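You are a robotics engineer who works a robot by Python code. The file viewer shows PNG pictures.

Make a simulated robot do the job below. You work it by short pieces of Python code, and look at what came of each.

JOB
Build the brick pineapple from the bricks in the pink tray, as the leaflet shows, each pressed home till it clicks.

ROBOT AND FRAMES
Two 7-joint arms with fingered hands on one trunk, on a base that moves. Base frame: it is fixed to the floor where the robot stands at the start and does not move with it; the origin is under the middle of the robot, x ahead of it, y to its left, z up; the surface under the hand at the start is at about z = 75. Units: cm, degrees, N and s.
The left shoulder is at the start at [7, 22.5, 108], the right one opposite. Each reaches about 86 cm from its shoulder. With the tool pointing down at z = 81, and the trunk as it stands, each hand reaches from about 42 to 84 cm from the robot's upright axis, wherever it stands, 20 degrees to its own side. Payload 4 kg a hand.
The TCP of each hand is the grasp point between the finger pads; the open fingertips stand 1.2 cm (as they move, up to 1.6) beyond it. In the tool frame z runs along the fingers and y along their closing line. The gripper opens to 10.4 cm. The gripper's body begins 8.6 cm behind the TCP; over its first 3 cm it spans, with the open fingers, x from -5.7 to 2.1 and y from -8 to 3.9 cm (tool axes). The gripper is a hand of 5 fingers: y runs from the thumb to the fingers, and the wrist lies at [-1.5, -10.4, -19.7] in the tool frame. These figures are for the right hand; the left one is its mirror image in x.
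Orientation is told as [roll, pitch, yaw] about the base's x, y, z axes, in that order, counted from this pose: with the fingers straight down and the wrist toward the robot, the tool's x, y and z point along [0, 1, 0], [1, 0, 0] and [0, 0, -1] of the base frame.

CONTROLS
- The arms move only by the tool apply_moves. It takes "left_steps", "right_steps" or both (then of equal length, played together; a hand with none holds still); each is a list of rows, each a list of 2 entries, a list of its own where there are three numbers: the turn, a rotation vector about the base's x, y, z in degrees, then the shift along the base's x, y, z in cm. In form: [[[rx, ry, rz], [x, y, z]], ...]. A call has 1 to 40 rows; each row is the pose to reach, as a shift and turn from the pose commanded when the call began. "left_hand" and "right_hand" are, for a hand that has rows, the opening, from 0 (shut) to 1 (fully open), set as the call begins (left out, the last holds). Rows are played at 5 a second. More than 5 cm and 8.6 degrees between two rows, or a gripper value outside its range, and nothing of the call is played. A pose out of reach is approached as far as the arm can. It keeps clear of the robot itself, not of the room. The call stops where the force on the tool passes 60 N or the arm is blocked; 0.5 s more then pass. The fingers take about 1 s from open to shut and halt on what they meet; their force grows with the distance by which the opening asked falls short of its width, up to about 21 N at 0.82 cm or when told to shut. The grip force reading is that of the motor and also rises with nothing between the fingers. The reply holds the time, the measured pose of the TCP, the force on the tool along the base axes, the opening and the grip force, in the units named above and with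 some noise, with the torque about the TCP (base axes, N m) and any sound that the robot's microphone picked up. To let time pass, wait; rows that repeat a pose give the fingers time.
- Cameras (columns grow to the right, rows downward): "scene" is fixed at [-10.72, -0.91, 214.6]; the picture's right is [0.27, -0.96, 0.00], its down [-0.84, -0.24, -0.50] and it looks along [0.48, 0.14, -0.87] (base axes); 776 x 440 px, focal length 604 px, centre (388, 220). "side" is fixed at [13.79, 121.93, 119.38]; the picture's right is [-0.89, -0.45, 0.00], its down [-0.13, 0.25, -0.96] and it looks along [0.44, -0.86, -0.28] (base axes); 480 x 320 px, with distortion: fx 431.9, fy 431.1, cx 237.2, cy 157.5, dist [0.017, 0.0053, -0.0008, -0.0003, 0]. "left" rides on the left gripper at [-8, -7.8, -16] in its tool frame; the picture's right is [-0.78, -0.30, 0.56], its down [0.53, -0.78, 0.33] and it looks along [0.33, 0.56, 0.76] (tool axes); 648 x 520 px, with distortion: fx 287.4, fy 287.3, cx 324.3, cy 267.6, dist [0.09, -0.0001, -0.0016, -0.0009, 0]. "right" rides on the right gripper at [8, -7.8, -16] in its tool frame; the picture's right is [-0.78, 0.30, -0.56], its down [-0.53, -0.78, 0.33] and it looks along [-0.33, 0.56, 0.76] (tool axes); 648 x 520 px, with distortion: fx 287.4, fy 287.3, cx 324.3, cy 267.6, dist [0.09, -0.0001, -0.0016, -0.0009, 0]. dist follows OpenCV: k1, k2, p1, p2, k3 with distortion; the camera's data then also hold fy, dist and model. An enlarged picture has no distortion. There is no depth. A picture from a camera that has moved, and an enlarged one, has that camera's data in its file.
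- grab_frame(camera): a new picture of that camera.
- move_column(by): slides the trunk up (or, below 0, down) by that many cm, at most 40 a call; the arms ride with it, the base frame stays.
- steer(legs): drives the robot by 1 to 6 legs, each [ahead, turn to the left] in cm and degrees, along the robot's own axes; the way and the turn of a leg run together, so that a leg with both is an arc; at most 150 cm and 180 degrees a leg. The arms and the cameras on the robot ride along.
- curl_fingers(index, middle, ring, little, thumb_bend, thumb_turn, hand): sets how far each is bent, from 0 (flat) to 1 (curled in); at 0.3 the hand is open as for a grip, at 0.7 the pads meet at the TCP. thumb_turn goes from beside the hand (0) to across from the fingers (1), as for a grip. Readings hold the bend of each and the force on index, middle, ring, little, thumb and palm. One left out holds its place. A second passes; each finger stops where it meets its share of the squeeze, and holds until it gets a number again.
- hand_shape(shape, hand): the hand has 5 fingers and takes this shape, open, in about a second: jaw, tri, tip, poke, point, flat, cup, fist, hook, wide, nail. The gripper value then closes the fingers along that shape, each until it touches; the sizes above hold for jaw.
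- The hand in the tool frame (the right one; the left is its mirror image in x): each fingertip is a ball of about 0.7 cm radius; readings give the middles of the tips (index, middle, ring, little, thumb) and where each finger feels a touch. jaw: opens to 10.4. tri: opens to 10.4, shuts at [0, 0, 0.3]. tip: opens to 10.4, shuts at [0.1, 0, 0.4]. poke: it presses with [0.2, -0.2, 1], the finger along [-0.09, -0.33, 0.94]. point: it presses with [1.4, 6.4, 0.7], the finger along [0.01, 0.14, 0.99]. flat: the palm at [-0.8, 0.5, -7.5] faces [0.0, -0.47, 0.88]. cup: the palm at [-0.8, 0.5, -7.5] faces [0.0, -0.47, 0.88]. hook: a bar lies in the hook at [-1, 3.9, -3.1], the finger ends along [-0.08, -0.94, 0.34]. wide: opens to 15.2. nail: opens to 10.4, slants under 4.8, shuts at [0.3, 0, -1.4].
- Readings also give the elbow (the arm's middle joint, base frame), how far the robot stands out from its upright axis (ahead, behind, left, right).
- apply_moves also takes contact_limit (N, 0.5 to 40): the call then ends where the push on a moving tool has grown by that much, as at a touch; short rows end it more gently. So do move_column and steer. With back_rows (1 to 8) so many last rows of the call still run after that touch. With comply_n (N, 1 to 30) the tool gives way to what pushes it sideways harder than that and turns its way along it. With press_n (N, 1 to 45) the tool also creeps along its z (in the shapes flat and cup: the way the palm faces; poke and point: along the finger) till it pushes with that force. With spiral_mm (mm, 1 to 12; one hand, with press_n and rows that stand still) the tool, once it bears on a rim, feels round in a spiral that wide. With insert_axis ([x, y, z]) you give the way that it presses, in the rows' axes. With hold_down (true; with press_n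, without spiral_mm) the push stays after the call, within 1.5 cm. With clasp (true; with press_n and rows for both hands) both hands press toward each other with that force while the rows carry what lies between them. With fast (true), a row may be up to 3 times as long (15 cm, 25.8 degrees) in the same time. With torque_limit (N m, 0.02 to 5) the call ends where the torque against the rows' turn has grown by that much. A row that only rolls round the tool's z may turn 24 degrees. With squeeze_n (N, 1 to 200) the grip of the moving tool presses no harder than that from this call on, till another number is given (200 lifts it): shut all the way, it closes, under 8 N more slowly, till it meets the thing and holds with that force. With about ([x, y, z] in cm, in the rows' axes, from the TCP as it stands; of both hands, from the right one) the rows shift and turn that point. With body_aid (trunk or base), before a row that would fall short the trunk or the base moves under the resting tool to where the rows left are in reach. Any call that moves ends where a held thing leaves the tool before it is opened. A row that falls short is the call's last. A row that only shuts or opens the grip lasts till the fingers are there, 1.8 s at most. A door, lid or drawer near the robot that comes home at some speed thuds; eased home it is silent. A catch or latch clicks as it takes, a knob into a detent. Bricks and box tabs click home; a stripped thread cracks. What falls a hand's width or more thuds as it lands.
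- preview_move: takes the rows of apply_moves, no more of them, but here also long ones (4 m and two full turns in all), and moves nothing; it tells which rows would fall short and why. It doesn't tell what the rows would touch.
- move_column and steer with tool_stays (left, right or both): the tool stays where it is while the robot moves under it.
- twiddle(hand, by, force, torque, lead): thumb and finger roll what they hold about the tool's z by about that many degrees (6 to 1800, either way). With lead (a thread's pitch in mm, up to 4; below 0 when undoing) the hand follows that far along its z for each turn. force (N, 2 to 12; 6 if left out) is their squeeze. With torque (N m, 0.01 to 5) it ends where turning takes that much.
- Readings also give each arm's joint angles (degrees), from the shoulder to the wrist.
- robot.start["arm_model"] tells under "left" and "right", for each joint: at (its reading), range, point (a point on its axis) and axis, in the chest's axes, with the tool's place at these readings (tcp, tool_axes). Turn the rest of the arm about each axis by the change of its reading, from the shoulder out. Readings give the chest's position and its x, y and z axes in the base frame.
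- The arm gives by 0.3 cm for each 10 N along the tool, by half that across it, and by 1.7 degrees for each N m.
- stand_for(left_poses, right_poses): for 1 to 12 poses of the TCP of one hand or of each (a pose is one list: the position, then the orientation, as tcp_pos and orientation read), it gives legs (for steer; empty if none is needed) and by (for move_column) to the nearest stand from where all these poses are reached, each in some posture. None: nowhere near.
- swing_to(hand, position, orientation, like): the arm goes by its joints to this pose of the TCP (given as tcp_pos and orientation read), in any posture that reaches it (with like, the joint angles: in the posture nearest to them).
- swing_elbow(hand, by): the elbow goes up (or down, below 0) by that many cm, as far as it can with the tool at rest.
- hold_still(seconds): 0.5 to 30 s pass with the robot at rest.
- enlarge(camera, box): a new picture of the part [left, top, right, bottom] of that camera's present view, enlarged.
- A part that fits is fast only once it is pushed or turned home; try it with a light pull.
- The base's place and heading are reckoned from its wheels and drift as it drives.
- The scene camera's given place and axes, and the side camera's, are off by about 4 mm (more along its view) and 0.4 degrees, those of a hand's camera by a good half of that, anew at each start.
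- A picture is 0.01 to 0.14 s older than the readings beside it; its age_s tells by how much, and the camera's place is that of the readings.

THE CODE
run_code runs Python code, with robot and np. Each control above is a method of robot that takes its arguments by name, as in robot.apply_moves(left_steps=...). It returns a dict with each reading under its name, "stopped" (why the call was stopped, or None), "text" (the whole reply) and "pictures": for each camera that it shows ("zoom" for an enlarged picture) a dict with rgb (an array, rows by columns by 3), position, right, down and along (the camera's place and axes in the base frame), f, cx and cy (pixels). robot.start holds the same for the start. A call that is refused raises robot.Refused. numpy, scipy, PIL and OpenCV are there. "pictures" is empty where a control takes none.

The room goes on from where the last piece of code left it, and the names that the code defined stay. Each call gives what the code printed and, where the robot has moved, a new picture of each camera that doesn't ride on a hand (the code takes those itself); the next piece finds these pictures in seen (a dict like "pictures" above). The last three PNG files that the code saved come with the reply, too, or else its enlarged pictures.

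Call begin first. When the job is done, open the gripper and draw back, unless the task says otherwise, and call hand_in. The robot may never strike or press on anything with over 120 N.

Request:
begin()

```text
The code runs in /workdir/runs/start0.
t: 0.0
left_tcp_pos: [46.84, 31.02, 103.03]
left_orientation: [0.0, 0.1, 0.0]
left_contact_force: [-0.2, 0.0, 0.1]
left_wrist_torque: [0.04, 0.02, 0.0]
left_width: 10.38
left_gripper_force: 0.1
left_shape: jaw
left_bend: [0.3, 0.3, 0.3, 0.3, 0.3, 0.97]
left_finger forces: [0.0, 0.0, 0.0, 0.0, 0.1, 0.1]
left_fingertips: [[-0.55, 5.7, 0.25], [1.08, 5.93, 0.44], [2.79, 6.06, 0.02], [4.24, 5.69, -1.94], [0.1, -5.89, 0.1]]
left_joint angles: [57.4, 53.3, -14.8, 122.5, 64.2, -115.0, 38.2]
left_elbow: [24.95, 48.78, 98.89]
right_tcp_pos: [50.8, -14.14, 105.06]
right_orientation: [0.0, 0.0, 0.0]
right_contact_force: [-0.7, -0.1, 0.4]
right_wrist_torque: [0.04, -0.05, 0.01]
right_width: 10.38
right_gripper_force: 0.1
right_shape: jaw
right_bend: [0.3, 0.3, 0.3, 0.3, 0.3, 0.97]
right_finger forces: [0.0, 0.0, 0.1, 0.0, 0.0, 0.0]
right_fingertips: [[0.64, 5.84, 0.27], [-1.15, 5.86, 0.4], [-2.7, 5.91, -0.02], [-4.28, 5.71, -1.88], [0.0, -5.86, 0.12]]
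right_joint angles: [82.4, 33.4, -47.1, 114.4, 60.2, -115.2, 60.1]
right_elbow: [35.13, -39.16, 105.68]
trunk travel left (down, up): [-57.5, 36.5]
robot x, y, heading: [0.05, 0.09, 0.1]
stands out: [58.5, 27.0, 56.8, 47.2]
chest position: [-0.08, 0.12, 108.01]
chest axes: [[1.0, 0.0, -0.0002], [0.0, 1.0, -0.0001], [0.0002, 0.0001, 1.0]]
at 0 s; pictures: scene, side
```

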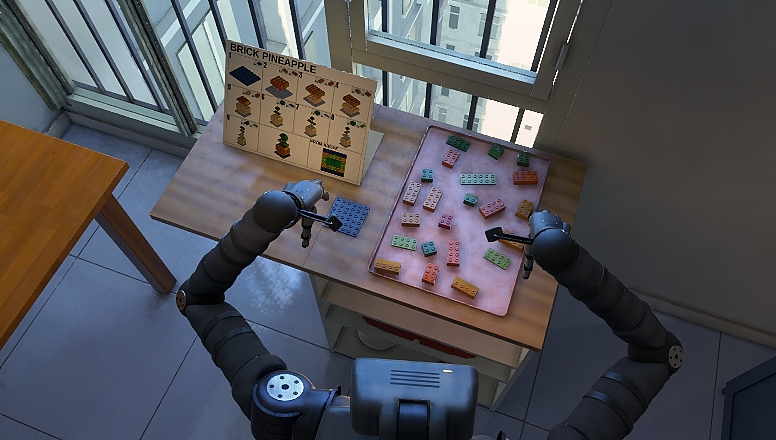

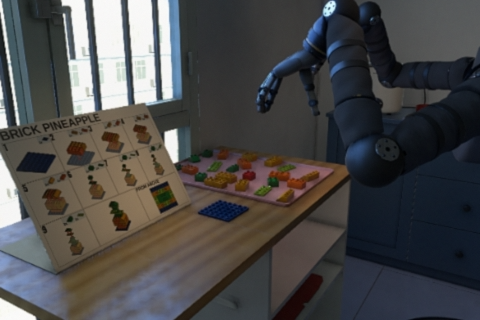

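```python
from PIL import Image
import cv2, time
def save(p,name):
    Image.fromarray(p['rgb'] if isinstance(p,dict) else p).save(name)
r=robot.enlarge(camera='scene',box=[215,35,385,190]); z=r['pictures']['zoom']; print(z['rgb'].shape, {k:v for k,v in z.items() if k!='rgb'}); save(z,'a.png')
r=robot.enlarge(camera='scene',box=[360,115,560,325]); z2=r['pictures']['zoom']; save(z2,'b.png')
r=robot.enlarge(camera='side',box=[0,95,200,280]); z3=r['pictures']['zoom']; save(z3,'c.png')
print(robot.start.keys())
print(robot.start['arm_model'])
```

```text
(440, 776, 3) {'position': array([-10.72,  -0.91, 214.6 ]), 'right': array([ 0.2733, -0.9619,  0.    ]), 'down': array([-0.8355, -0.2374, -0.4955]), 'along': array([ 0.4766,  0.1354, -0.8686]), 'f': 1715.8, 'cx': 637.8, 'cy': 525.2, 'age_s': 0.07}
dict_keys(['stopped', 'text', 't', 'left_tcp_pos', 'left_orientation', 'left_contact_force', 'left_wrist_torque', 'left_width', 'left_gripper_force', 'left_shape', 'left_bend', 'left_finger forces', 'left_fingertips', 'left_joint angles', 'left_elbow', 'right_tcp_pos', 'right_orientation', 'right_contact_force', 'right_wrist_torque', 'right_width', 'right_gripper_force', 'right_shape', 'right_bend', 'right_finger forces', 'right_fingertips', 'right_joint angles', 'right_elbow', 'trunk travel left (down, up)', 'robot x, y, heading', 'stands out', 'chest position', 'chest axes', 'pictures', 'arm_model'])
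{'left': {'at': [57.44, 53.34, -14.85, 122.52, 64.24, -115.02, 38.19], 'range': [[-66.0, 170.0], [-23.0, 147.0], [-147.0, 147.0], [2.0, 144.0], [-164.0, 164.0], [-115.0, 115.0], [-172.0, 172.0]], 'point': [[6.98, 15.49, 0.01], [6.98, 22.49, 0.01], [11.96, 30.43, -3.17], [24.98, 48.66, -9.18], [29.69, 44.29, -1.36], [36.31, 32.48, 14.79], [39.62, 32.48, 10.4]], 'axis': [[0.0, -1.0, -0.0001], [0.5381, -0.0001, 0.8429], [-0.5033, -0.8022, 0.3212], [0.5157, -0.5771, -0.6333], [-0.3141, 0.5603, -0.7664], [-0.4938, -0.7859, -0.3722], [-0.6019, 0.0, 0.7986]], 'slides': [False, False, False, False, False, False, False], 'tcp': [46.75, 30.98, -4.93], 'tool_axes': [[0.0, 1.0, 0.0], [1.0, 0.0, 0.0001], [0.0001, 0.0, -1.0]]}, 'right': {'at': [82.4, 33.44, -47.12, 114.43, 60.17, -115.17, 60.11], 'range': [[-66.0, 170.0], [-23.0, 147.0], [-147.0, 147.0], [2.0, 144.0], [-164.0, 164.0], [-115.0, 115.0], [-172.0, 172.0]], 'point': [[6.98, -15.51, 0.01], [6.98, -22.51, 0.01], [15.17, -27.96, -1.08], [35.26, -39.47, -2.39], [38.2, -32.19, 3.99], [40.4, -15.65, 16.87], [43.71, -15.65, 12.48]], 'axis': [[0.0, -1.0, -0.0001], [-0.132, 0.0001, -0.9912], [0.8271, -0.5511, -0.1102], [-0.275, -0.5678, 0.7759], [0.1042, 0.7846, 0.6112], [0.6923, -0.4984, 0.5218], [0.6019, 0.0001, -0.7986]], 'slides': [False, False, False, False, False, False, False], 'tcp': [50.85, -14.14, -2.85], 'tool_axes': [[-0.0001, 1.0, 0.0001], [1.0, 0.0001, 0.0001], [0.0001, 0.0001, -1.0]]}}
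at 0 s; pictures: a.png, b.png, c.png
```

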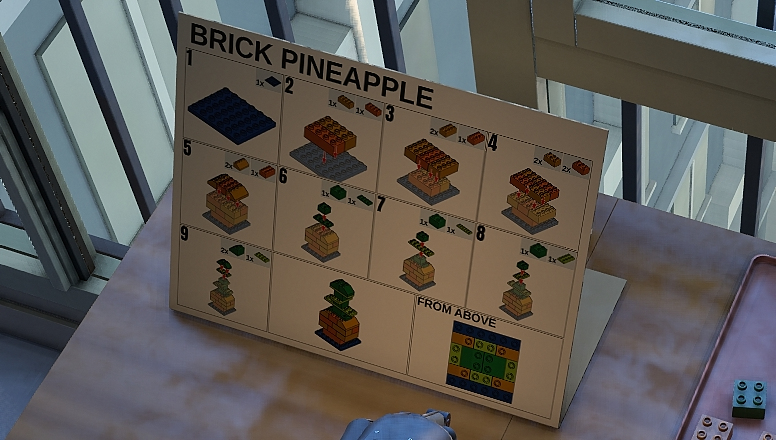

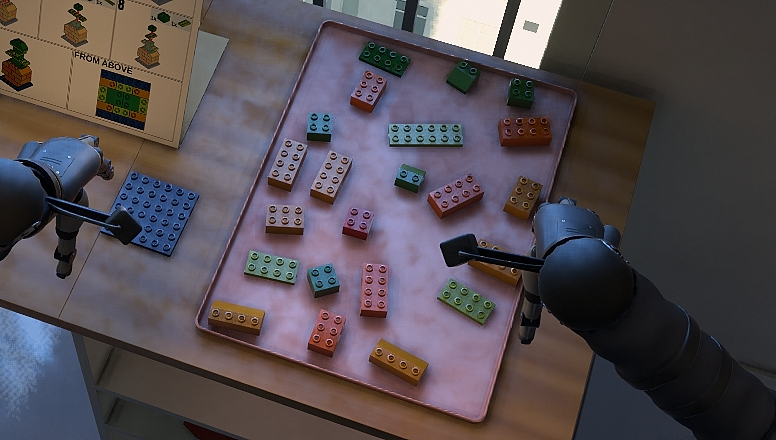

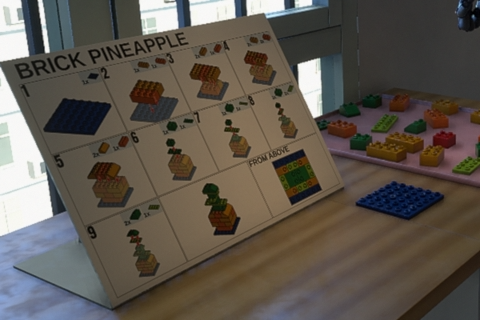

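```python
def zoom(cam,box):
    return robot.enlarge(camera=cam,box=[float(b) for b in box])['pictures']['zoom']
def bright(im,g=0.6):
    return (255*(im/255.)**g).astype(np.uint8)
a=zoom('scene',[225,48,305,95]); save(bright(a['rgb']),'a.png'); print(a['f'])
a=zoom('scene',[292,62,372,125]); save(bright(a['rgb']),'b.png'); print(a['f'])
a=zoom('scene',[220,80,300,130]); save(bright(a['rgb']),'c.png'); print(a['f'])
```

```text
5658.6
4221.5
5319.1
at 0 s; pictures: a.png, b.png, c.png
```

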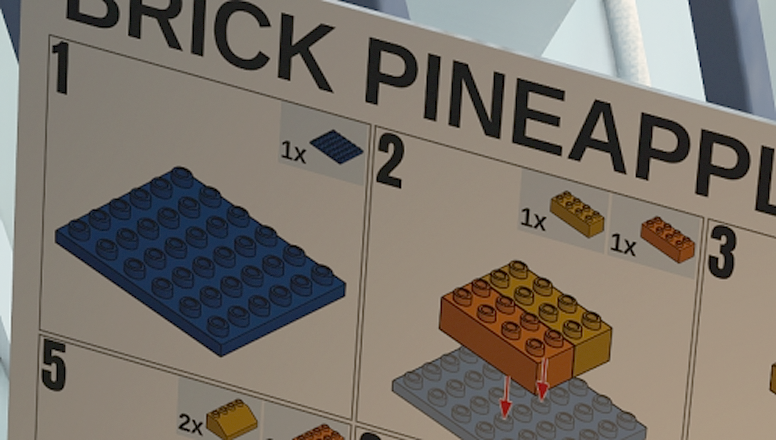

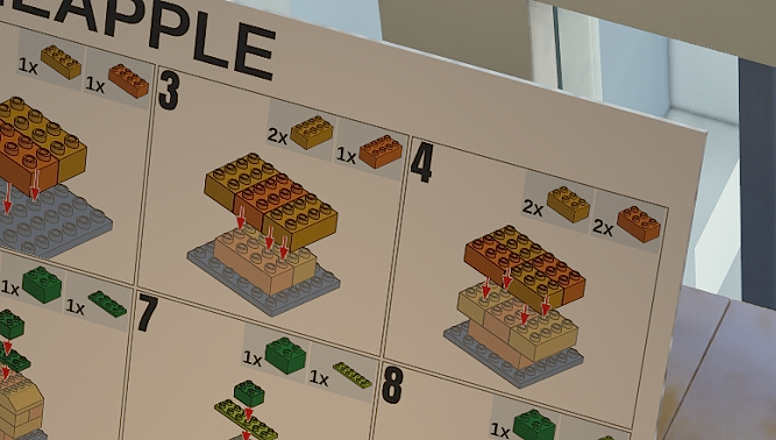

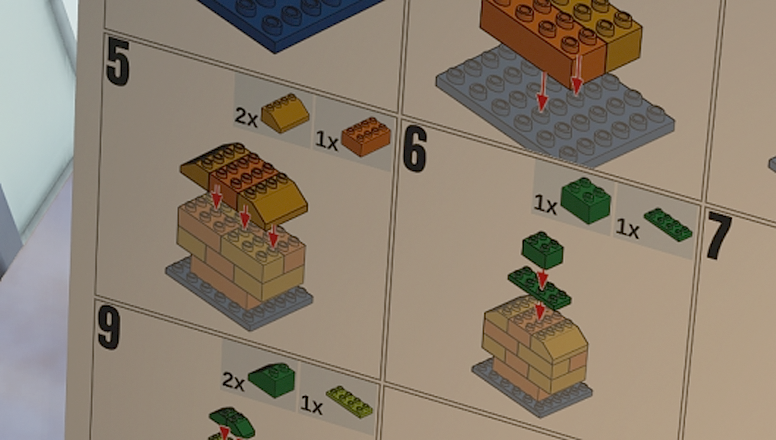

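```python
a=zoom('scene',[258,58,300,103]); save(bright(a['rgb']),'a.png'); print(a['f'])
a=zoom('scene',[295,68,338,113]); save(bright(a['rgb']),'b.png'); print(a['f'])
a=zoom('scene',[332,78,374,122]); save(bright(a['rgb']),'c.png'); print(a['f'])
```

```text
5910.1
5910.1
6044.5
at 0 s; pictures: a.png, b.png, c.png
```

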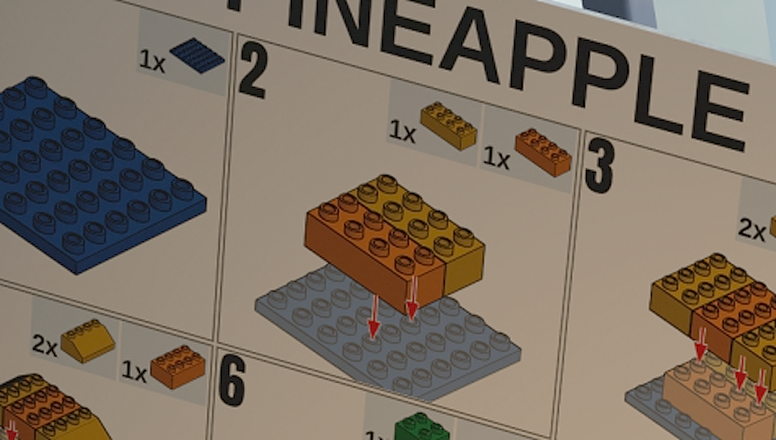

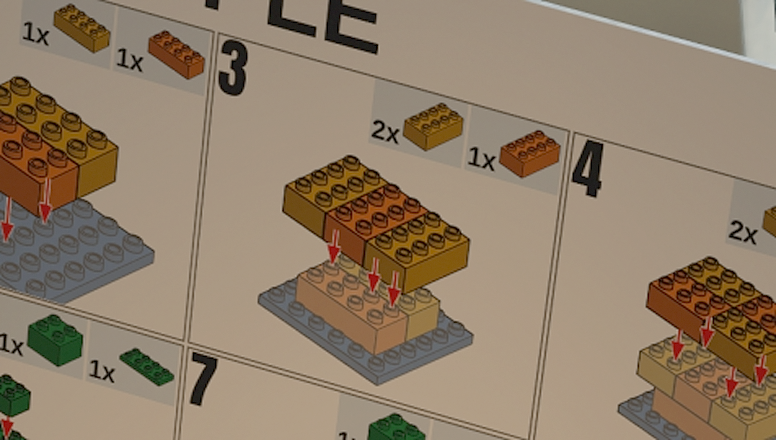

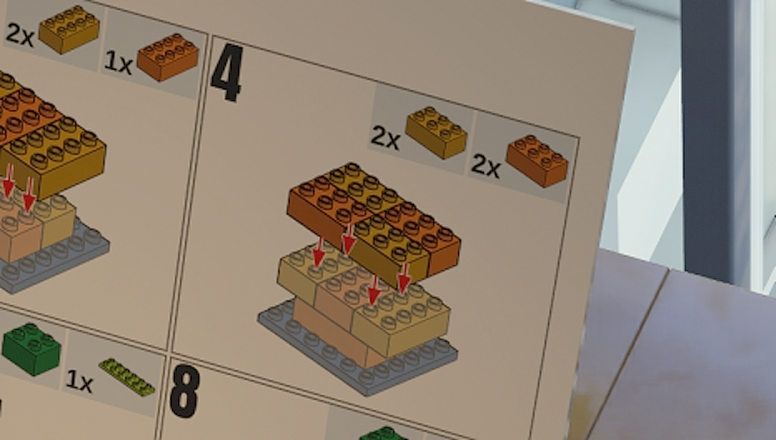

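```python
a=zoom('scene',[225,83,263,122]); save(bright(a['rgb']),'a.png'); print(a['f'])
a=zoom('scene',[258,92,298,132]); save(bright(a['rgb']),'b.png'); print(a['f'])
a=zoom('scene',[293,102,334,142]); save(bright(a['rgb']),'c.png'); print(a['f'])
```

```text
6819.4
6648.9
6648.9
at 0 s; pictures: a.png, b.png, c.png
```

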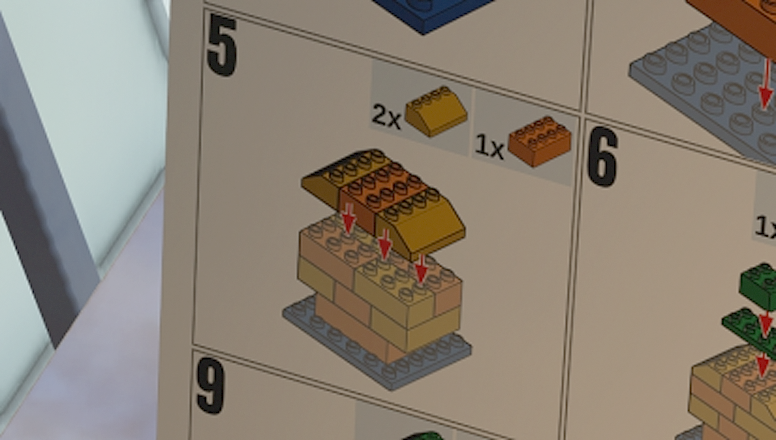

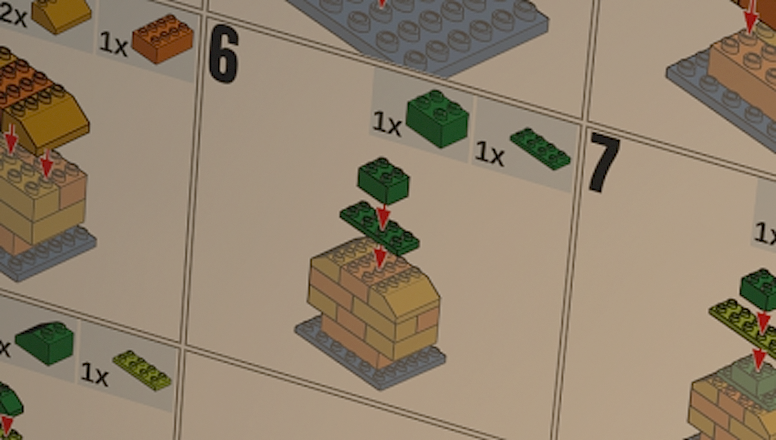

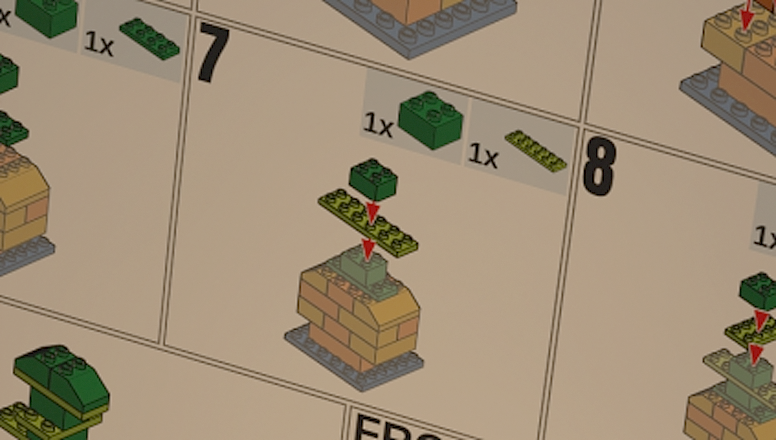

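```python
a=zoom('scene',[328,112,370,152]); save(bright(a['rgb']),'a.png'); print(a['f'])
a=zoom('scene',[222,113,262,152]); save(bright(a['rgb']),'b.png'); print(a['f'])
a=zoom('scene',[265,125,365,183]); save(bright(a['rgb']),'c.png'); print(a['f'])
```

```text
6648.9
6819.4
4585.4
at 0 s; pictures: a.png, b.png, c.png
```

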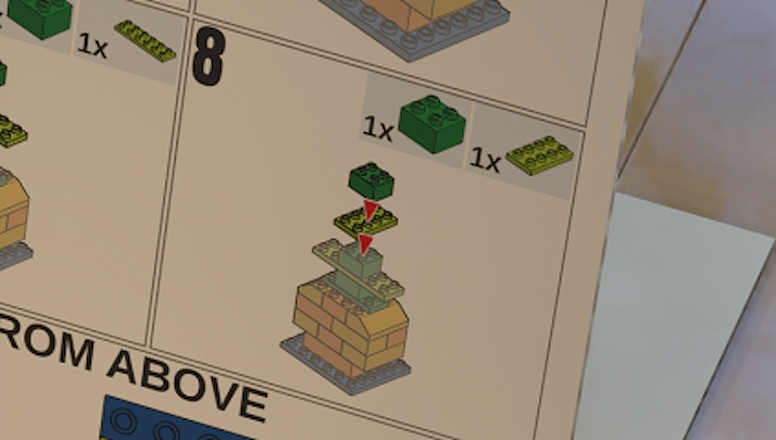

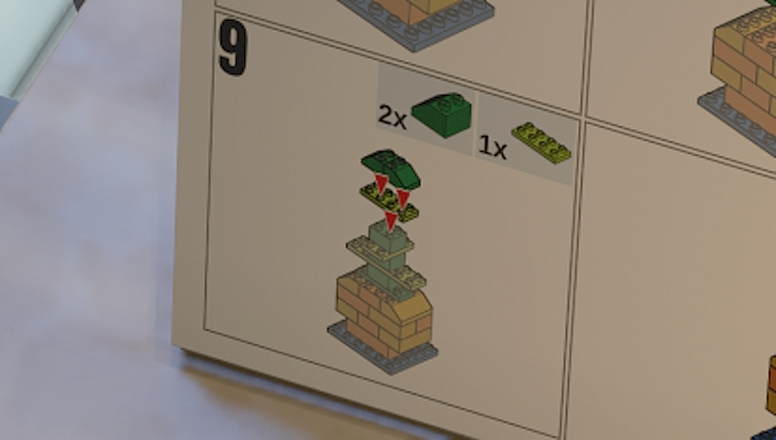

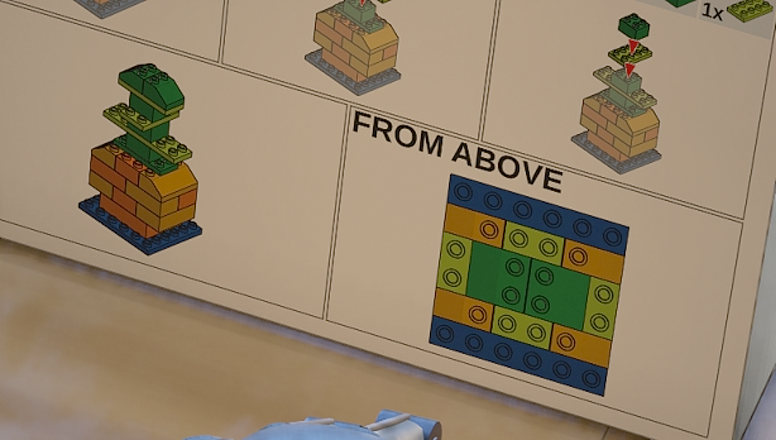

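```python
sc=robot.start['pictures']['scene']; print({k:v for k,v in sc.items() if k!='rgb'})
def ray(p,u,v):
    d=p['right']*(u-p['cx'])/p['f']+p['down']*(v-p['cy'])/p.get('fy',p['f'])+p['along']
    return d/np.linalg.norm(d)
def hit(p,u,v,z):
    d=ray(p,u,v); o=np.array(p['position']); return o+d*(z-o[2])/d[2]
for uv in [(131,170),(200,193),(170,251),(100,229)]:
    print(hit(z2,*uv,75.6))
for uv in [(322,18),(580,90),(484,424),(192,325)]:
    print('tray',hit(z2,*uv,76))
for uv in [(223,145),(360,185),(384,133)]:
    print('leaflet',hit(sc,*uv,75))
rl=robot.grab_frame(camera='left'); rr=robot.grab_frame(camera='right')
print(rl['text']); print({k:v for k,v in rl['pictures']['left'].items() if k!='rgb'})
save(rl['pictures']['left'],'a.png'); save(rr['pictures']['right'],'b.png')
a=zoom('scene',[322,190,378,243]); save(a,'c.png')
import os; print(os.cpu_count())
```

```text
{'position': array([-10.72,  -0.91, 214.6 ]), 'right': array([ 0.2733, -0.9619,  0.    ]), 'down': array([-0.8355, -0.2374, -0.4955]), 'along': array([ 0.4766,  0.1354, -0.8686]), 'f': 604.4, 'cx': 388.0, 'cy': 220.0, 'age_s': 0.07}
[68.95814215 35.9838625  75.6       ]
[68.07664574 26.40902211 75.6       ]
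[58.98608328 27.58531129 75.6       ]
[59.57964728 36.9972569  75.6       ]
tray [99.54950995 18.18559334 76.        ]
tray [ 97.13684562 -17.97150136  76.        ]
tray [ 47.04900576 -14.11485185  76.        ]
tray [49.85887819 21.93984073 76.        ]
leaflet [76.74118099 73.02363022 75.        ]
leaflet [74.43246424 31.28625023 75.        ]
leaflet [93.47224825 29.89616067 75.        ]
taken
{'position': array([ 38.91,  23.03, 118.96]), 'right': array([-0.2962, -0.777 , -0.5555]), 'down': array([-0.7772,  0.5342, -0.3327]), 'along': array([ 0.5552,  0.3332, -0.7621]), 'f': 287.4, 'cx': 324.3, 'cy': 267.6, 'fy': 287.3, 'dist': array([ 0.09  , -0.0001, -0.0016, -0.0009,  0.    ]), 'model': 'radial', 'age_s': 0.069}
2
at 0 s; pictures: a.png, b.png, c.png
```

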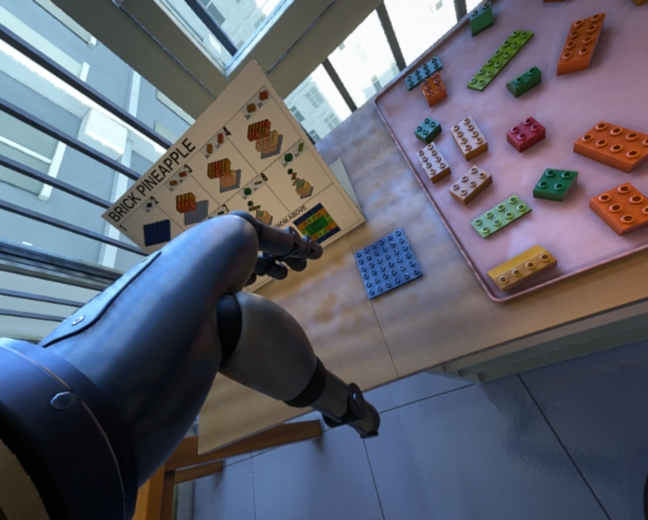

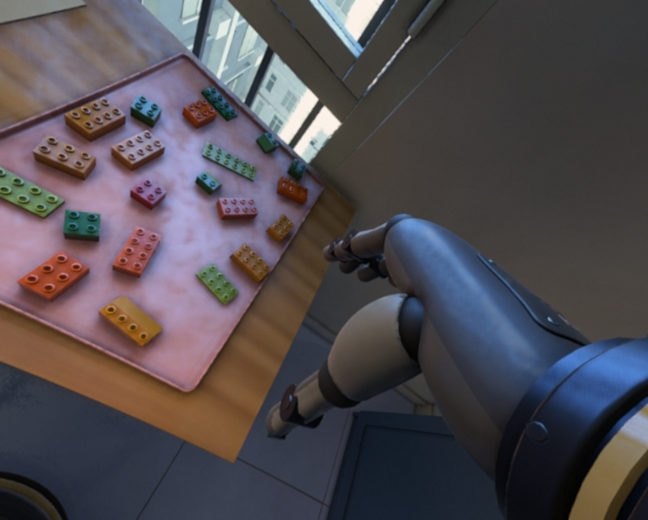

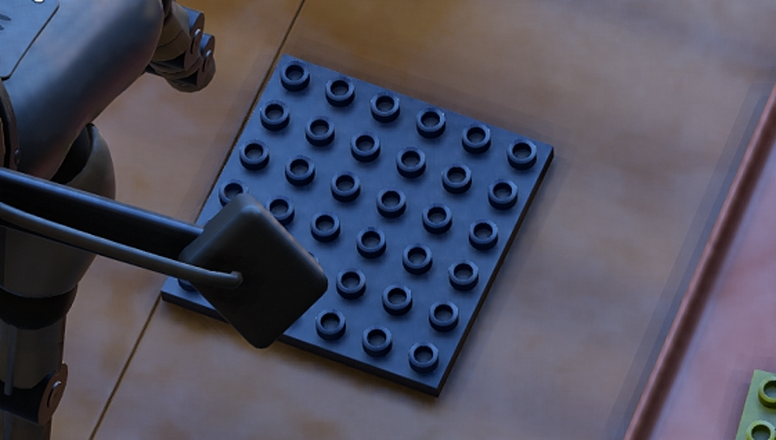

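```python
open('/workdir/runs/start0/lib.py','w').write('''
import numpy as np, cv2
from scipy.spatial.transform import Rotation as Rot
from PIL import Image
R0=np.array([[0,1,0],[1,0,0],[0,0,-1.]]).T
def Rm(rpy): return Rot.from_euler('xyz',rpy,degrees=True).as_matrix()@R0
def rpy(R): return Rot.from_matrix(R@R0.T).as_euler('xyz',degrees=True)
def Rz(a): return Rot.from_euler('z',a,degrees=True).as_matrix()
def Rv(v): return Rot.from_rotvec(np.array(v,float),degrees=True).as_matrix()
def rv(R): return Rot.from_matrix(R).as_rotvec(degrees=True)
''')
exec(open('/workdir/runs/start0/lib.py').read())
np.set_printoptions(precision=3,suppress=True,linewidth=150)
P=[]
for i in range(6):
    r=robot.hold_still(seconds=0.5)
    g=robot.grab_frame(camera='right')
    p=g['pictures']['right']
    print(r['right_tcp_pos'],r['right_orientation'],r['right_contact_force'],p['position'],p['along'],r['right_joint angles'],r['chest position'])
print(g.keys()); print(r['text'])
```

```text
[50.8, -14.13, 105.06] [0.0, 0.0, 0.0] [0.4, 0.1, 0.4] [ 42.93  -6.02 121.22] [ 0.555 -0.333 -0.762] [82.4, 33.4, -47.1, 114.4, 60.2, -115.2, 60.1] [-0.08, 0.12, 108.01]
[50.8, -14.13, 105.06] [0.0, 0.0, 0.0] [0.2, -0.4, -0.1] [ 42.94  -6.02 121.22] [ 0.555 -0.333 -0.762] [82.4, 33.4, -47.1, 114.4, 60.2, -115.2, 60.1] [-0.08, 0.12, 108.01]
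[50.8, -14.14, 105.06] [0.0, 0.0, 0.0] [0.0, 0.1, 0.6] [ 42.94  -6.03 121.22] [ 0.555 -0.333 -0.762] [82.4, 33.4, -47.1, 114.4, 60.2, -115.2, 60.1] [-0.08, 0.12, 108.01]
[50.8, -14.14, 105.06] [0.0, 0.0, 0.0] [-0.2, -0.4, -0.1] [ 42.94  -6.03 121.22] [ 0.555 -0.333 -0.762] [82.4, 33.4, -47.1, 114.4, 60.2, -115.2, 60.1] [-0.08, 0.12, 108.01]
[50.8, -14.14, 105.06] [0.0, 0.0, 0.0] [-0.1, 0.0, -0.5] [ 42.94  -6.03 121.22] [ 0.555 -0.333 -0.762] [82.4, 33.4, -47.1, 114.4, 60.2, -115.2, 60.1] [-0.08, 0.12, 108.01]
[50.8, -14.14, 105.06] [0.0, 0.0, 0.0] [-0.5, -0.2, -0.4] [ 42.94  -6.03 121.22] [ 0.555 -0.333 -0.762] [82.4, 33.4, -47.1, 114.4, 60.2, -115.2, 60.1] [-0.08, 0.12, 108.01]
dict_keys(['stopped', 'text', 'taken', 'pictures'])
t: 3.1
left_tcp_pos: [46.84, 31.02, 103.04]
left_orientation: [0.0, 0.1, 0.0]
left_contact_force: [0.9, 0.3, 0.6]
left_mean force: [0.18, 0.35, 0.0]
left_wrist_torque: [-0.02, 0.01, 0.01]
left_width: 10.38
left_gripper_force: 0.1
left_shape: jaw
left_bend: [0.3, 0.3, 0.3, 0.3, 0.3, 0.97]
left_finger forces: [0.0, 0.1, 0.1, 0.1, 0.1, 0.1]
left_fingertips: [[-0.55, 5.7, 0.25], [1.08, 5.93, 0.44], [2.79, 6.06, 0.02], [4.24, 5.69, -1.94], [0.1, -5.89, 0.1]]
left_joint angles: [57.4, 53.3, -14.8, 122.5, 64.2, -115.0, 38.2]
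left_elbow: [24.95, 48.78, 98.89]
right_tcp_pos: [50.8, -14.14, 105.06]
right_orientation: [0.0, 0.0, 0.0]
right_contact_force: [-0.5, -0.2, -0.4]
right_mean force: [0.31, -0.1, 0.34]
right_wrist_torque: [-0.02, -0.03, -0.02]
right_width: 10.38
right_gripper_force: 0.1
right_shape: jaw
right_bend: [0.3, 0.3, 0.3, 0.3, 0.3, 0.97]
right_finger forces: [0.1, 0.1, 0.0, 0.0, 0.0, 0.0]
right_fingertips: [[0.64, 5.84, 0.27], [-1.15, 5.86, 0.4], [-2.7, 5.91, -0.02], [-4.28, 5.71, -1.88], [0.0, -5.86, 0.12]]
right_joint angles: [82.4, 33.4, -47.1, 114.4, 60.2, -115.2, 60.1]
right_elbow: [35.13, -39.16, 105.68]
trunk travel left (down, up): [-57.5, 36.5]
robot x, y, heading: [0.05, 0.09, 0.1]
stands out: [58.5, 27.0, 56.8, 47.2]
chest position: [-0.08, 0.12, 108.01]
chest axes: [[1.0, 0.0, -0.0002], [0.0, 1.0, -0.0001], [0.0002, 0.0001, 1.0]]
at 3 s; pictures: scene, side
```

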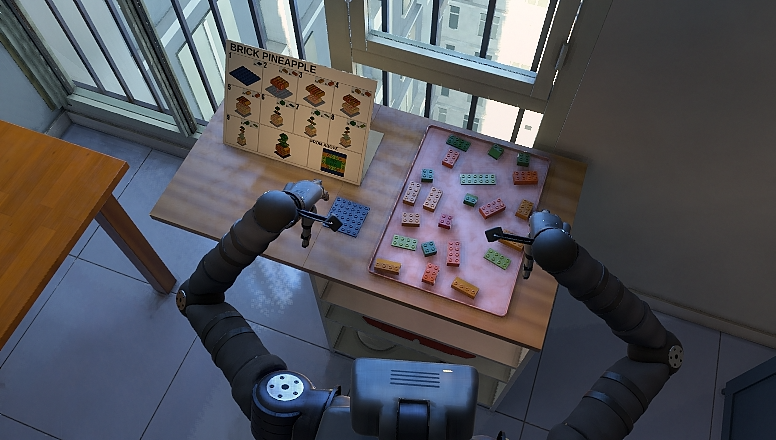

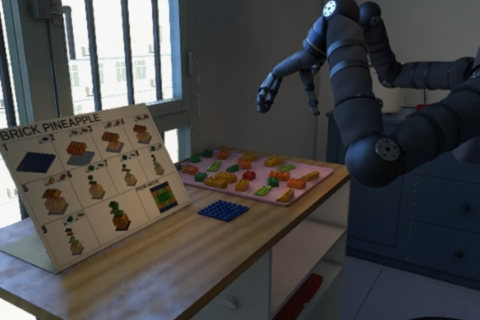

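```python
B0={'gP4':(385,57),'gS_a':(463,75),'gS_b':(521,90),'o3_a':(368,88),'g2_a':(319,123),'lP6':(426,134),'o4_a':(525,128),'y4_a':(287,161),'y4_b':(331,174),'g2_b':(409,175),'o4_b':(455,193),'y3_a':(523,195),'y3_b':(285,216),'r2':(358,220),'lP4_a':(271,266),'g2_c':(323,277),'o4_c':(374,287),'y4_c':(495,262),'lP4_b':(466,301),'yS_a':(237,316),'o3_b':(327,330),'yS_b':(398,360)}
for k,uv in B0.items(): print(k,hit(z2,*uv,76.2 if 'P' in k else 77.4))
src='''
AM=robot.start['arm_model']
def fk(h,q,chest=(0,0,108.),heading=0,full=False):
    m=AM[h]; R=np.eye(3); t=np.zeros(3); pts=[]; axs=[]
    for i in range(7):
        a=np.array(m['axis'][i]); a=a/np.linalg.norm(a); p=np.array(m['point'][i])
        pts.append(R@p+t); axs.append(R@a)
        Ri=Rv(a*(q[i]-m['at'][i])); t=R@(p-Ri@p)+t; R=R@Ri
    C=Rz(heading); c=np.array(chest)
    P=C@(R@np.array(m['tcp'])+t)+c; T=C@R@np.array(m['tool_axes']).T
    if full: return P,T,np.array(pts)@C.T+c,np.array(axs)@C.T
    return P,T
def ik(h,P,T,q0,chest=(0,0,108.),heading=0,it=60,margin=4):
    rg=np.array(AM[h]['range']); q=np.array(q0,float); mid=rg.mean(1); half=(rg[:,1]-rg[:,0])/2
    for k in range(it):
        p,t,pts,axs=fk(h,q,chest,heading,True)
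        e=np.r_[P-p,np.radians(rv(T@t.T))*20]
        J=np.vstack([np.cross(axs,p-pts).T,axs.T*20])
        Jp=J.T@np.linalg.inv(J@J.T+4*np.eye(6))
        dq=np.degrees(Jp@e)
        if k<it-15:
            g=-((q-mid)/half)**5*15
            dq+=(np.eye(7)-np.linalg.pinv(J)@J)@g
        m=np.abs(dq).max()
        if m>15: dq*=15/m
        q=np.clip(q+dq,rg[:,0]+margin,rg[:,1]-margin)
    p,t=fk(h,q,chest,heading)
    return q,np.linalg.norm(P-p)+np.linalg.norm(rv(T@t.T))/3
'''
open('lib2.py','w').write(src); exec(src)
print(fk('right',r['right_joint angles']))
for h,yaws in (('right',[-60,-30,0,30,60,90,120,150]),('left',[60,30,0,-30,-60,-90,-120,-150])):
  for ch in [(0,0,108),(12,0,108),(12,15,108),(12,15,118)]:
    for P in [(64,32,78),(64,32,90),(92,10,76.5),(92,-10,76.5),(55,-5,76.5),(54,15,76.5)]:
        s=''
        for y in yaws:
            q,e=ik(h,np.array(P,float),Rm([0,0,y]),AM[h]['at'],ch,it=40)
            s+=' %4d'%y if e<0.3 else '    .'
        print(h,ch,P,s)
```

```text
gP4 [95.216  8.311 76.2  ]
gS_a [94.225 -2.429 77.4  ]
gS_b [ 93.911 -10.281  77.4  ]
o3_a [88.688  9.288 77.4  ]
g2_a [81.489 14.183 77.4  ]
lP6 [84.441  0.425 76.2  ]
o4_a [ 88.054 -11.788  77.4  ]
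y4_a [74.68  16.706 77.4  ]
y4_b [74.317 10.817 77.4  ]
g2_b [76.886  1.231 77.4  ]
o4_b [75.855 -4.913 77.4  ]
y3_a [ 77.91 -13.22  77.4 ]
y3_b [66.751 14.878 77.4  ]
r2 [68.682  5.973 77.4  ]
lP4_a [60.083 14.861 76.2  ]
g2_c [59.741  8.249 77.4  ]
o4_c [60.109  1.983 77.4  ]
y4_c [ 67.496 -11.505  77.4  ]
lP4_b [61.926 -9.155 76.2  ]
yS_a [51.849 16.878 77.4  ]
o3_b [53.006  6.089 77.4  ]
yS_b [51.532 -2.848 77.4  ]
(array([ 50.842, -14.123, 105.153]), array([[-0.001,  1.   , -0.001],
       [ 1.   ,  0.001,  0.   ],
       [ 0.   , -0.001, -1.   ]]))
right (0, 0, 108) (64, 32, 78)     .    .    .    .    .    .    .    .
right (0, 0, 108) (64, 32, 90)     .    .    .    .    .    .    .    .
right (0, 0, 108) (92, 10, 76.5)     .    .    .    .    .    .    .    .
right (0, 0, 108) (92, -10, 76.5)     .    .    .    .    .    .    .    .
right (0, 0, 108) (55, -5, 76.5)   -60  -30    0   30   60   90  120  150
right (0, 0, 108) (54, 15, 76.5)     .  -30    0   30   60   90  120    .
right (12, 0, 108) (64, 32, 78)     .    .    .    .    .    .    .    .
right (12, 0, 108) (64, 32, 90)     .    .    .    .    .    .    .    .
right (12, 0, 108) (92, 10, 76.5)     .    .    .    .    .    .    .    .
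right (12, 0, 108) (92, -10, 76.5)     .    .    .    .    .    .    .    .
right (12, 0, 108) (55, -5, 76.5)   -60  -30    0   30   60   90  120  150
right (12, 0, 108) (54, 15, 76.5)     .  -30    0   30   60   90  120  150
right (12, 15, 108) (64, 32, 78)     .    .    0   30   60   90  120    .
right (12, 15, 108) (64, 32, 90)     .    .    0   30   60   90  120    .
right (12, 15, 108) (92, 10, 76.5)     .    .    .    .    .    .    .    .
right (12, 15, 108) (92, -10, 76.5)     .  -30    0    .    .    .    .    .
right (12, 15, 108) (55, -5, 76.5)   -60  -30    0   30   60   90  120  150
right (12, 15, 108) (54, 15, 76.5)   -60  -30    0   30   60   90  120  150
right (12, 15, 118) (64, 32, 78)     .    .    0   30   60   90    .    .
right (12, 15, 118) (64, 32, 90)     .    .    0   30   60   90  120    .
right (12, 15, 118) (92, 10, 76.5)     .    .    .    .    .    .    .    .
right (12, 15, 118) (92, -10, 76.5)     .    .    .    .    .    .    .    .
right (12, 15, 118) (55, -5, 76.5)     .  -30    0   30   60   90  120  150
right (12, 15, 118) (54, 15, 76.5)   -60  -30    0   30   60   90  120  150
left (0, 0, 108) (64, 32, 78)    60   30    0  -30  -60  -90    .    .
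left (0, 0, 108) (64, 32, 90)    60   30    0  -30  -60  -90    .    .
left (0, 0, 108) (92, 10, 76.5)     .    .    .    .    .    .    .    .
left (0, 0, 108) (92, -10, 76.5)     .    .    .    .    .    .    .    .
left (0, 0, 108) (55, -5, 76.5)     .   30    0  -30  -60  -90 -120 -150
left (0, 0, 108) (54, 15, 76.5)    60   30    0  -30  -60  -90 -120 -150
left (12, 0, 108) (64, 32, 78)    60   30    0  -30  -60  -90 -120 -150
left (12, 0, 108) (64, 32, 90)    60   30    0  -30  -60  -90 -120    .
left (12, 0, 108) (92, 10, 76.5)     .    .    .    .    .    .    .    .
left (12, 0, 108) (92, -10, 76.5)     .    .    .    .    .    .    .    .
left (12, 0, 108) (55, -5, 76.5)    60   30    0  -30  -60  -90 -120 -150
left (12, 0, 108) (54, 15, 76.5)    60   30    0  -30  -60  -90 -120 -150
left (12, 15, 108) (64, 32, 78)    60   30    0  -30  -60  -90 -120 -150
left (12, 15, 108) (64, 32, 90)    60   30    0  -30  -60  -90 -120 -150
left (12, 15, 108) (92, 10, 76.5)     .    .    .    .    .    .    .    .
left (12, 15, 108) (92, -10, 76.5)     .    .    .    .    .    .    .    .
left (12, 15, 108) (55, -5, 76.5)     .    .    0  -30  -60  -90 -120 -150
left (12, 15, 108) (54, 15, 76.5)    60   30    0  -30  -60  -90 -120 -150
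left (12, 15, 118) (64, 32, 78)     .   30    0  -30  -60  -90 -120 -150
left (12, 15, 118) (64, 32, 90)    60   30    0  -30  -60  -90 -120 -150
left (12, 15, 118) (92, 10, 76.5)     .    .    .    .    .    .    .    .
left (12, 15, 118) (92, -10, 76.5)     .    .    .    .    .    .    .    .
left (12, 15, 118) (55, -5, 76.5)     .    .    0  -30  -60  -90 -120    .
left (12, 15, 118) (54, 15, 76.5)     .   30    0  -30  -60  -90 -120 -150
at 3 s; pictures: none, as the robot has not moved
```

```python
for uv in [(152,215),(541,349),(587,164)]: print('table',hit(sc,*uv,75))
a=zoom('scene',[280,260,560,440]); save(bright(a['rgb'],0.5),'a.png'); az=a
b=zoom('side',[240,160,480,320]); save(bright(b['rgb'],0.5),'b.png'); bz=b
save(bright(rr['pictures']['right']['rgb'],0.5),'c.png')
print(robot.stand_for(right_poses=[[95,8,77,0,0,0],[94,-10,77,0,0,0],[64,32,78,0,0,0],[64,32,90,0,0,85]])['text'])
```

```text
table [50.125 81.923 75.   ]
table [ 41.927 -23.657  75.   ]
table [ 98.558 -27.943  75.   ]
legs: [[15.0, 0.0], [0.0, 60.0]]
by: 0.0
at 3 s; pictures: scene, side, a.png, b.png, c.png
```

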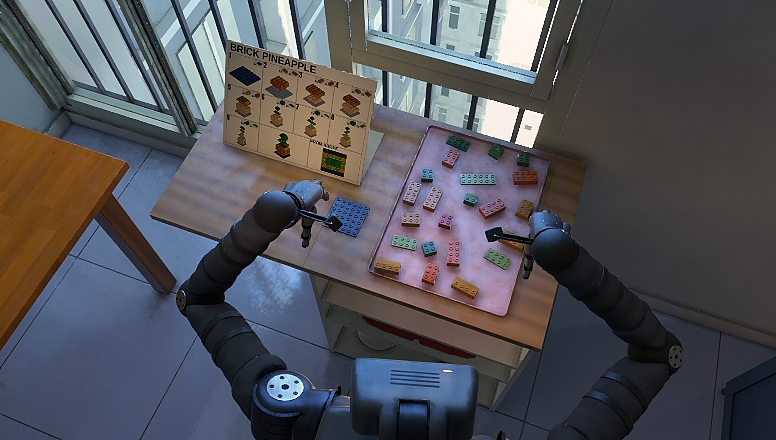

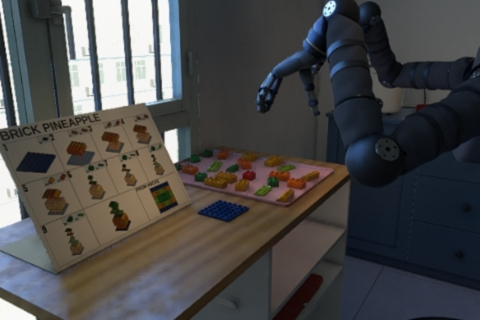

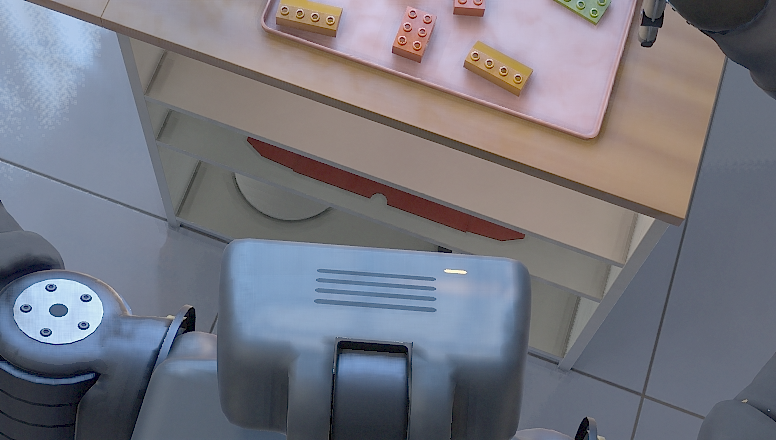

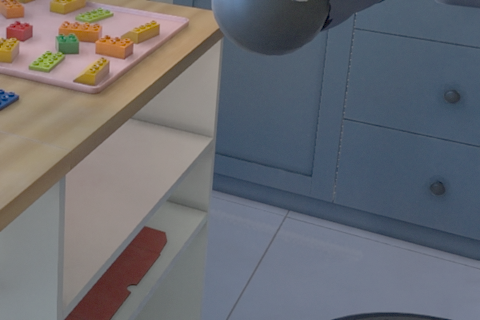

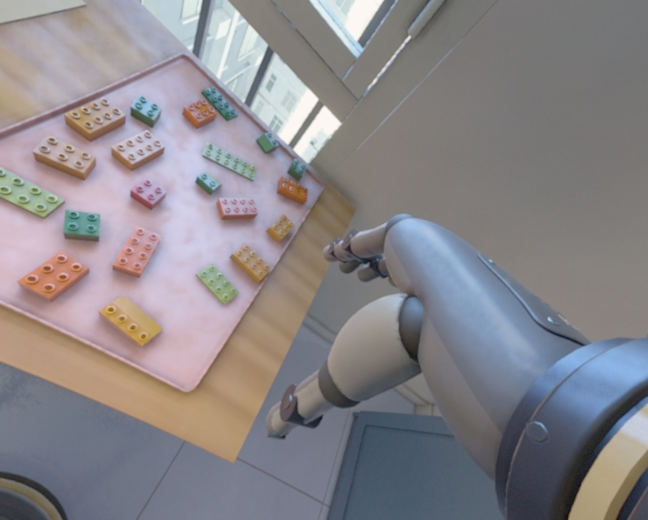

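```python
print(hit(az,175,226,0),hit(az,562,368,0))
def proj(p,X):
    X=np.atleast_2d(X)-np.array(p['position']); c=np.stack([X@p['right'],X@p['down'],X@p['along']],1)
    x=c[:,0]/c[:,2]; y=c[:,1]/c[:,2]
    if 'dist' in p and p['dist'] is not None:
        k1,k2,p1,p2,k3=p['dist']; r2=x*x+y*y; f=1+k1*r2+k2*r2**2+k3*r2**3
        x,y=x*f+2*p1*x*y+p2*(r2+2*x*x), y*f+p1*(r2+2*y*y)+2*p2*x*y
    return np.stack([x*p['f']+p['cx'],y*p.get('fy',p['f'])+p['cy']],1)
def ortho(p,x0,x1,y0,y1,z,s):
    # picture: up = +x, left = +y ; s px per cm
    xs=x1-(np.arange(int((x1-x0)*s))+.5)/s; ys=y1-(np.arange(int((y1-y0)*s))+.5)/s
    X,Y=np.meshgrid(xs,ys,indexing='ij'); uv=proj(p,np.stack([X.ravel(),Y.ravel(),np.full(X.size,z)],1)).astype(np.float32)
    return cv2.remap(p['rgb'],uv[:,0].reshape(X.shape),uv[:,1].reshape(X.shape),cv2.INTER_CUBIC)
save(bright(ortho(z2,44,102,-22,40,77.4,16),0.8),'a.png')
```

```text
[48.259 36.672  0.   ] [ 43.693 -22.611   0.   ]
at 3 s; pictures: a.png
```

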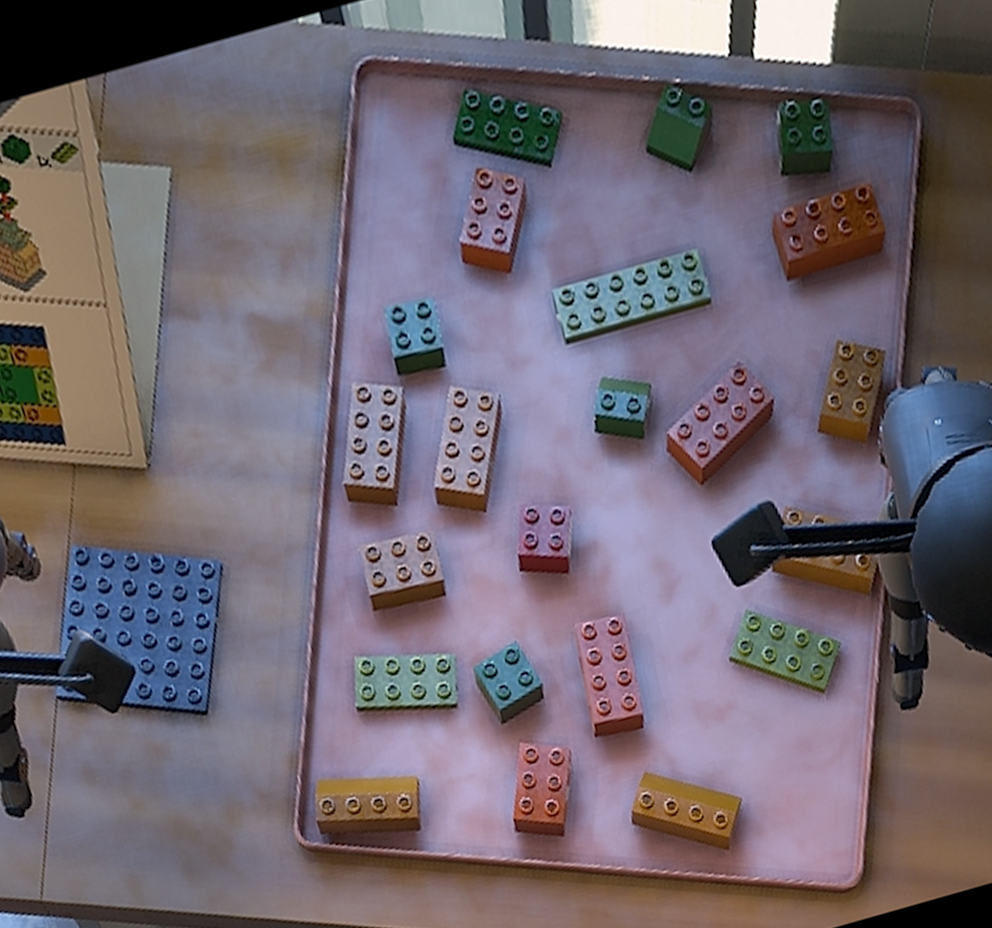

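```python
G={'gP4':(95.2,8.3,77),'gS_a':(94.2,-2.4,73),'g2_b':(93.9,-10.3,94),'o3_a':(88.7,9.3,-9),'g2_a':(81.5,14.2,8),'lP6':(84.4,.4,15),'o4_a':(88,-11.8,-73),'y4_a':(74.7,16.7,-3),'y4_b':(74.3,10.8,-9),'gS_b':(76.9,1.2,85),'o4_b':(75.9,-4.9,-46),'y3_a':(77.9,-13.2,-10),'y3_b':(66.8,14.9,10),'lP4_a':(60,14.9,0),'g2_c':(59.7,8.2,28),'o4_c':(60,2,9),'y4_c':(67.5,-11.5,-13),'lP4_b':(62,-9,-17),'yS_a':(51.8,16.9,92),'o3_b':(53,6,89),'yS_b':(51.5,-2.8,76)}
T=[(k,(v[0],v[1],76.6),v[2]) for k,v in G.items()]+[('p0',(64,32,77),-5),('p90',(64,32,77),85),('p0h',(64,32,96),-5),('p90h',(64,32,96),85)]
stands=[((14,7.5,108),28),((14,7.5,115),28),((14,7.5,100),28),((15,5,108),20),((14,12,108),20)]
for k,P,y in T:
    s='%6s '%k
    for ch,hd in stands:
        q,e=ik('right',np.array(P),Rm([0,0,y]),[60,40,-20,90,60,-90,40],ch,hd,it=50)
        s+=' | %4.1f el%4d w%4d'%(e,q[3],q[5])
    print(s)
```

```text
gP4  |  0.8 el   7 w -70 |  2.4 el   8 w -63 |  0.0 el  12 w -77 |  5.9 el   6 w -63 |  4.7 el   6 w -67
  gS_a  |  0.0 el  28 w -76 |  0.6 el   7 w -68 |  0.0 el  36 w -81 |  0.3 el   7 w -71 |  1.4 el   7 w -73
  g2_b  |  5.0 el   6 w -86 |  5.3 el   6 w -79 |  2.3 el   6 w -93 |  3.8 el  11 w -83 |  5.7 el   9 w -84
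  o3_a  |  0.0 el  78 w -81 |  0.0 el  71 w -74 |  0.0 el  81 w -87 |  0.0 el  67 w -80 |  0.0 el  73 w -78
  g2_a  |  0.0 el  93 w -80 |  0.0 el  87 w -74 |  0.0 el  96 w -85 |  0.0 el  83 w -80 |  0.0 el  89 w -78
   lP6  |  0.0 el  96 w -68 |  0.0 el  90 w -61 |  0.0 el  99 w -74 |  0.0 el  90 w -71 |  0.0 el  90 w -67
  o4_a  |  0.0 el  70 w-105 |  0.0 el  64 w-100 |  0.0 el  74 w-107 |  0.0 el  62 w-107 |  0.0 el  63 w-102
  y4_a  |  0.0 el 102 w -94 |  0.0 el  96 w -89 |  0.0 el 105 w -94 |  0.0 el  92 w -93 |  0.0 el 100 w -91
  y4_b  |  0.0 el 109 w -96 |  0.0 el 103 w -91 |  0.0 el 112 w -96 |  0.0 el 100 w -96 |  0.0 el 106 w -93
  gS_b  |  0.0 el  89 w -70 |  0.0 el  83 w -66 |  0.0 el  93 w -75 |  0.0 el  85 w -71 |  0.0 el  82 w -74
  o4_b  |  0.0 el 109 w-104 |  0.0 el 103 w-101 |  0.0 el 113 w-106 |  0.0 el 103 w-105 |  0.0 el 105 w-102
  y3_a  |  0.0 el 113 w -68 |  0.0 el 107 w -65 |  0.0 el 116 w -72 |  0.0 el 110 w -78 |  0.0 el 107 w -70
  y3_b  |  0.0 el 120 w -94 |  0.0 el 114 w -88 |  0.0 el 124 w -94 |  0.0 el 111 w -94 |  0.0 el 119 w -91
 lP4_a  |  0.0 el 128 w-106 |  0.0 el 121 w-104 |  0.0 el 132 w -99 |  0.0 el 119 w-105 |  0.0 el 128 w-104
  g2_c  |  0.0 el 139 w -84 |  0.0 el 131 w -76 |  4.1 el 140 w -88 |  0.0 el 132 w -88 |  0.0 el 137 w -80
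  o4_c  |  3.8 el 140 w -91 |  0.0 el 135 w -83 |  8.8 el 140 w -95 |  0.0 el 137 w -96 |  0.9 el 140 w -86
  y4_c  |  0.0 el 133 w -82 |  0.0 el 126 w -72 |  0.0 el 138 w -92 |  0.0 el 130 w -88 |  0.0 el 128 w -73
 lP4_b  |  3.6 el 140 w -88 |  0.0 el 135 w -85 |  9.4 el 140 w -81 |  0.0 el 139 w-100 |  0.0 el 139 w -85
  yS_a  |  0.0 el 131 w -68 |  0.0 el 124 w -62 |  0.0 el 135 w -71 |  0.0 el 123 w -69 |  0.0 el 129 w -68
  o3_b  |  0.0 el 138 w -58 |  0.0 el 130 w -52 |  2.7 el 140 w -64 |  0.0 el 133 w -66 |  0.0 el 134 w -62
  yS_b  |  4.5 el 140 w -76 |  0.0 el 136 w -63 |  9.0 el 140 w -82 |  3.2 el 140 w -55 |  0.0 el 139 w -72
    p0  |  0.0 el  90 w-102 |  0.0 el  84 w-101 |  0.0 el  94 w -96 |  0.0 el  77 w -99 |  0.0 el  92 w-101
   p90  |  0.0 el  92 w -66 |  0.0 el  87 w -60 |  0.0 el  96 w -70 |  0.0 el  81 w -63 |  0.0 el  91 w -66
   p0h  |  0.0 el  92 w -93 |  0.0 el  94 w -94 |  0.0 el  87 w -94 |  0.0 el  79 w -93 |  0.0 el  94 w -91
  p90h  |  0.0 el  94 w -74 |  0.0 el  96 w -71 |  0.0 el  89 w -77 |  0.0 el  83 w -72 |  0.0 el  93 w -73
at 3 s; pictures: none, as the robot has not moved
```

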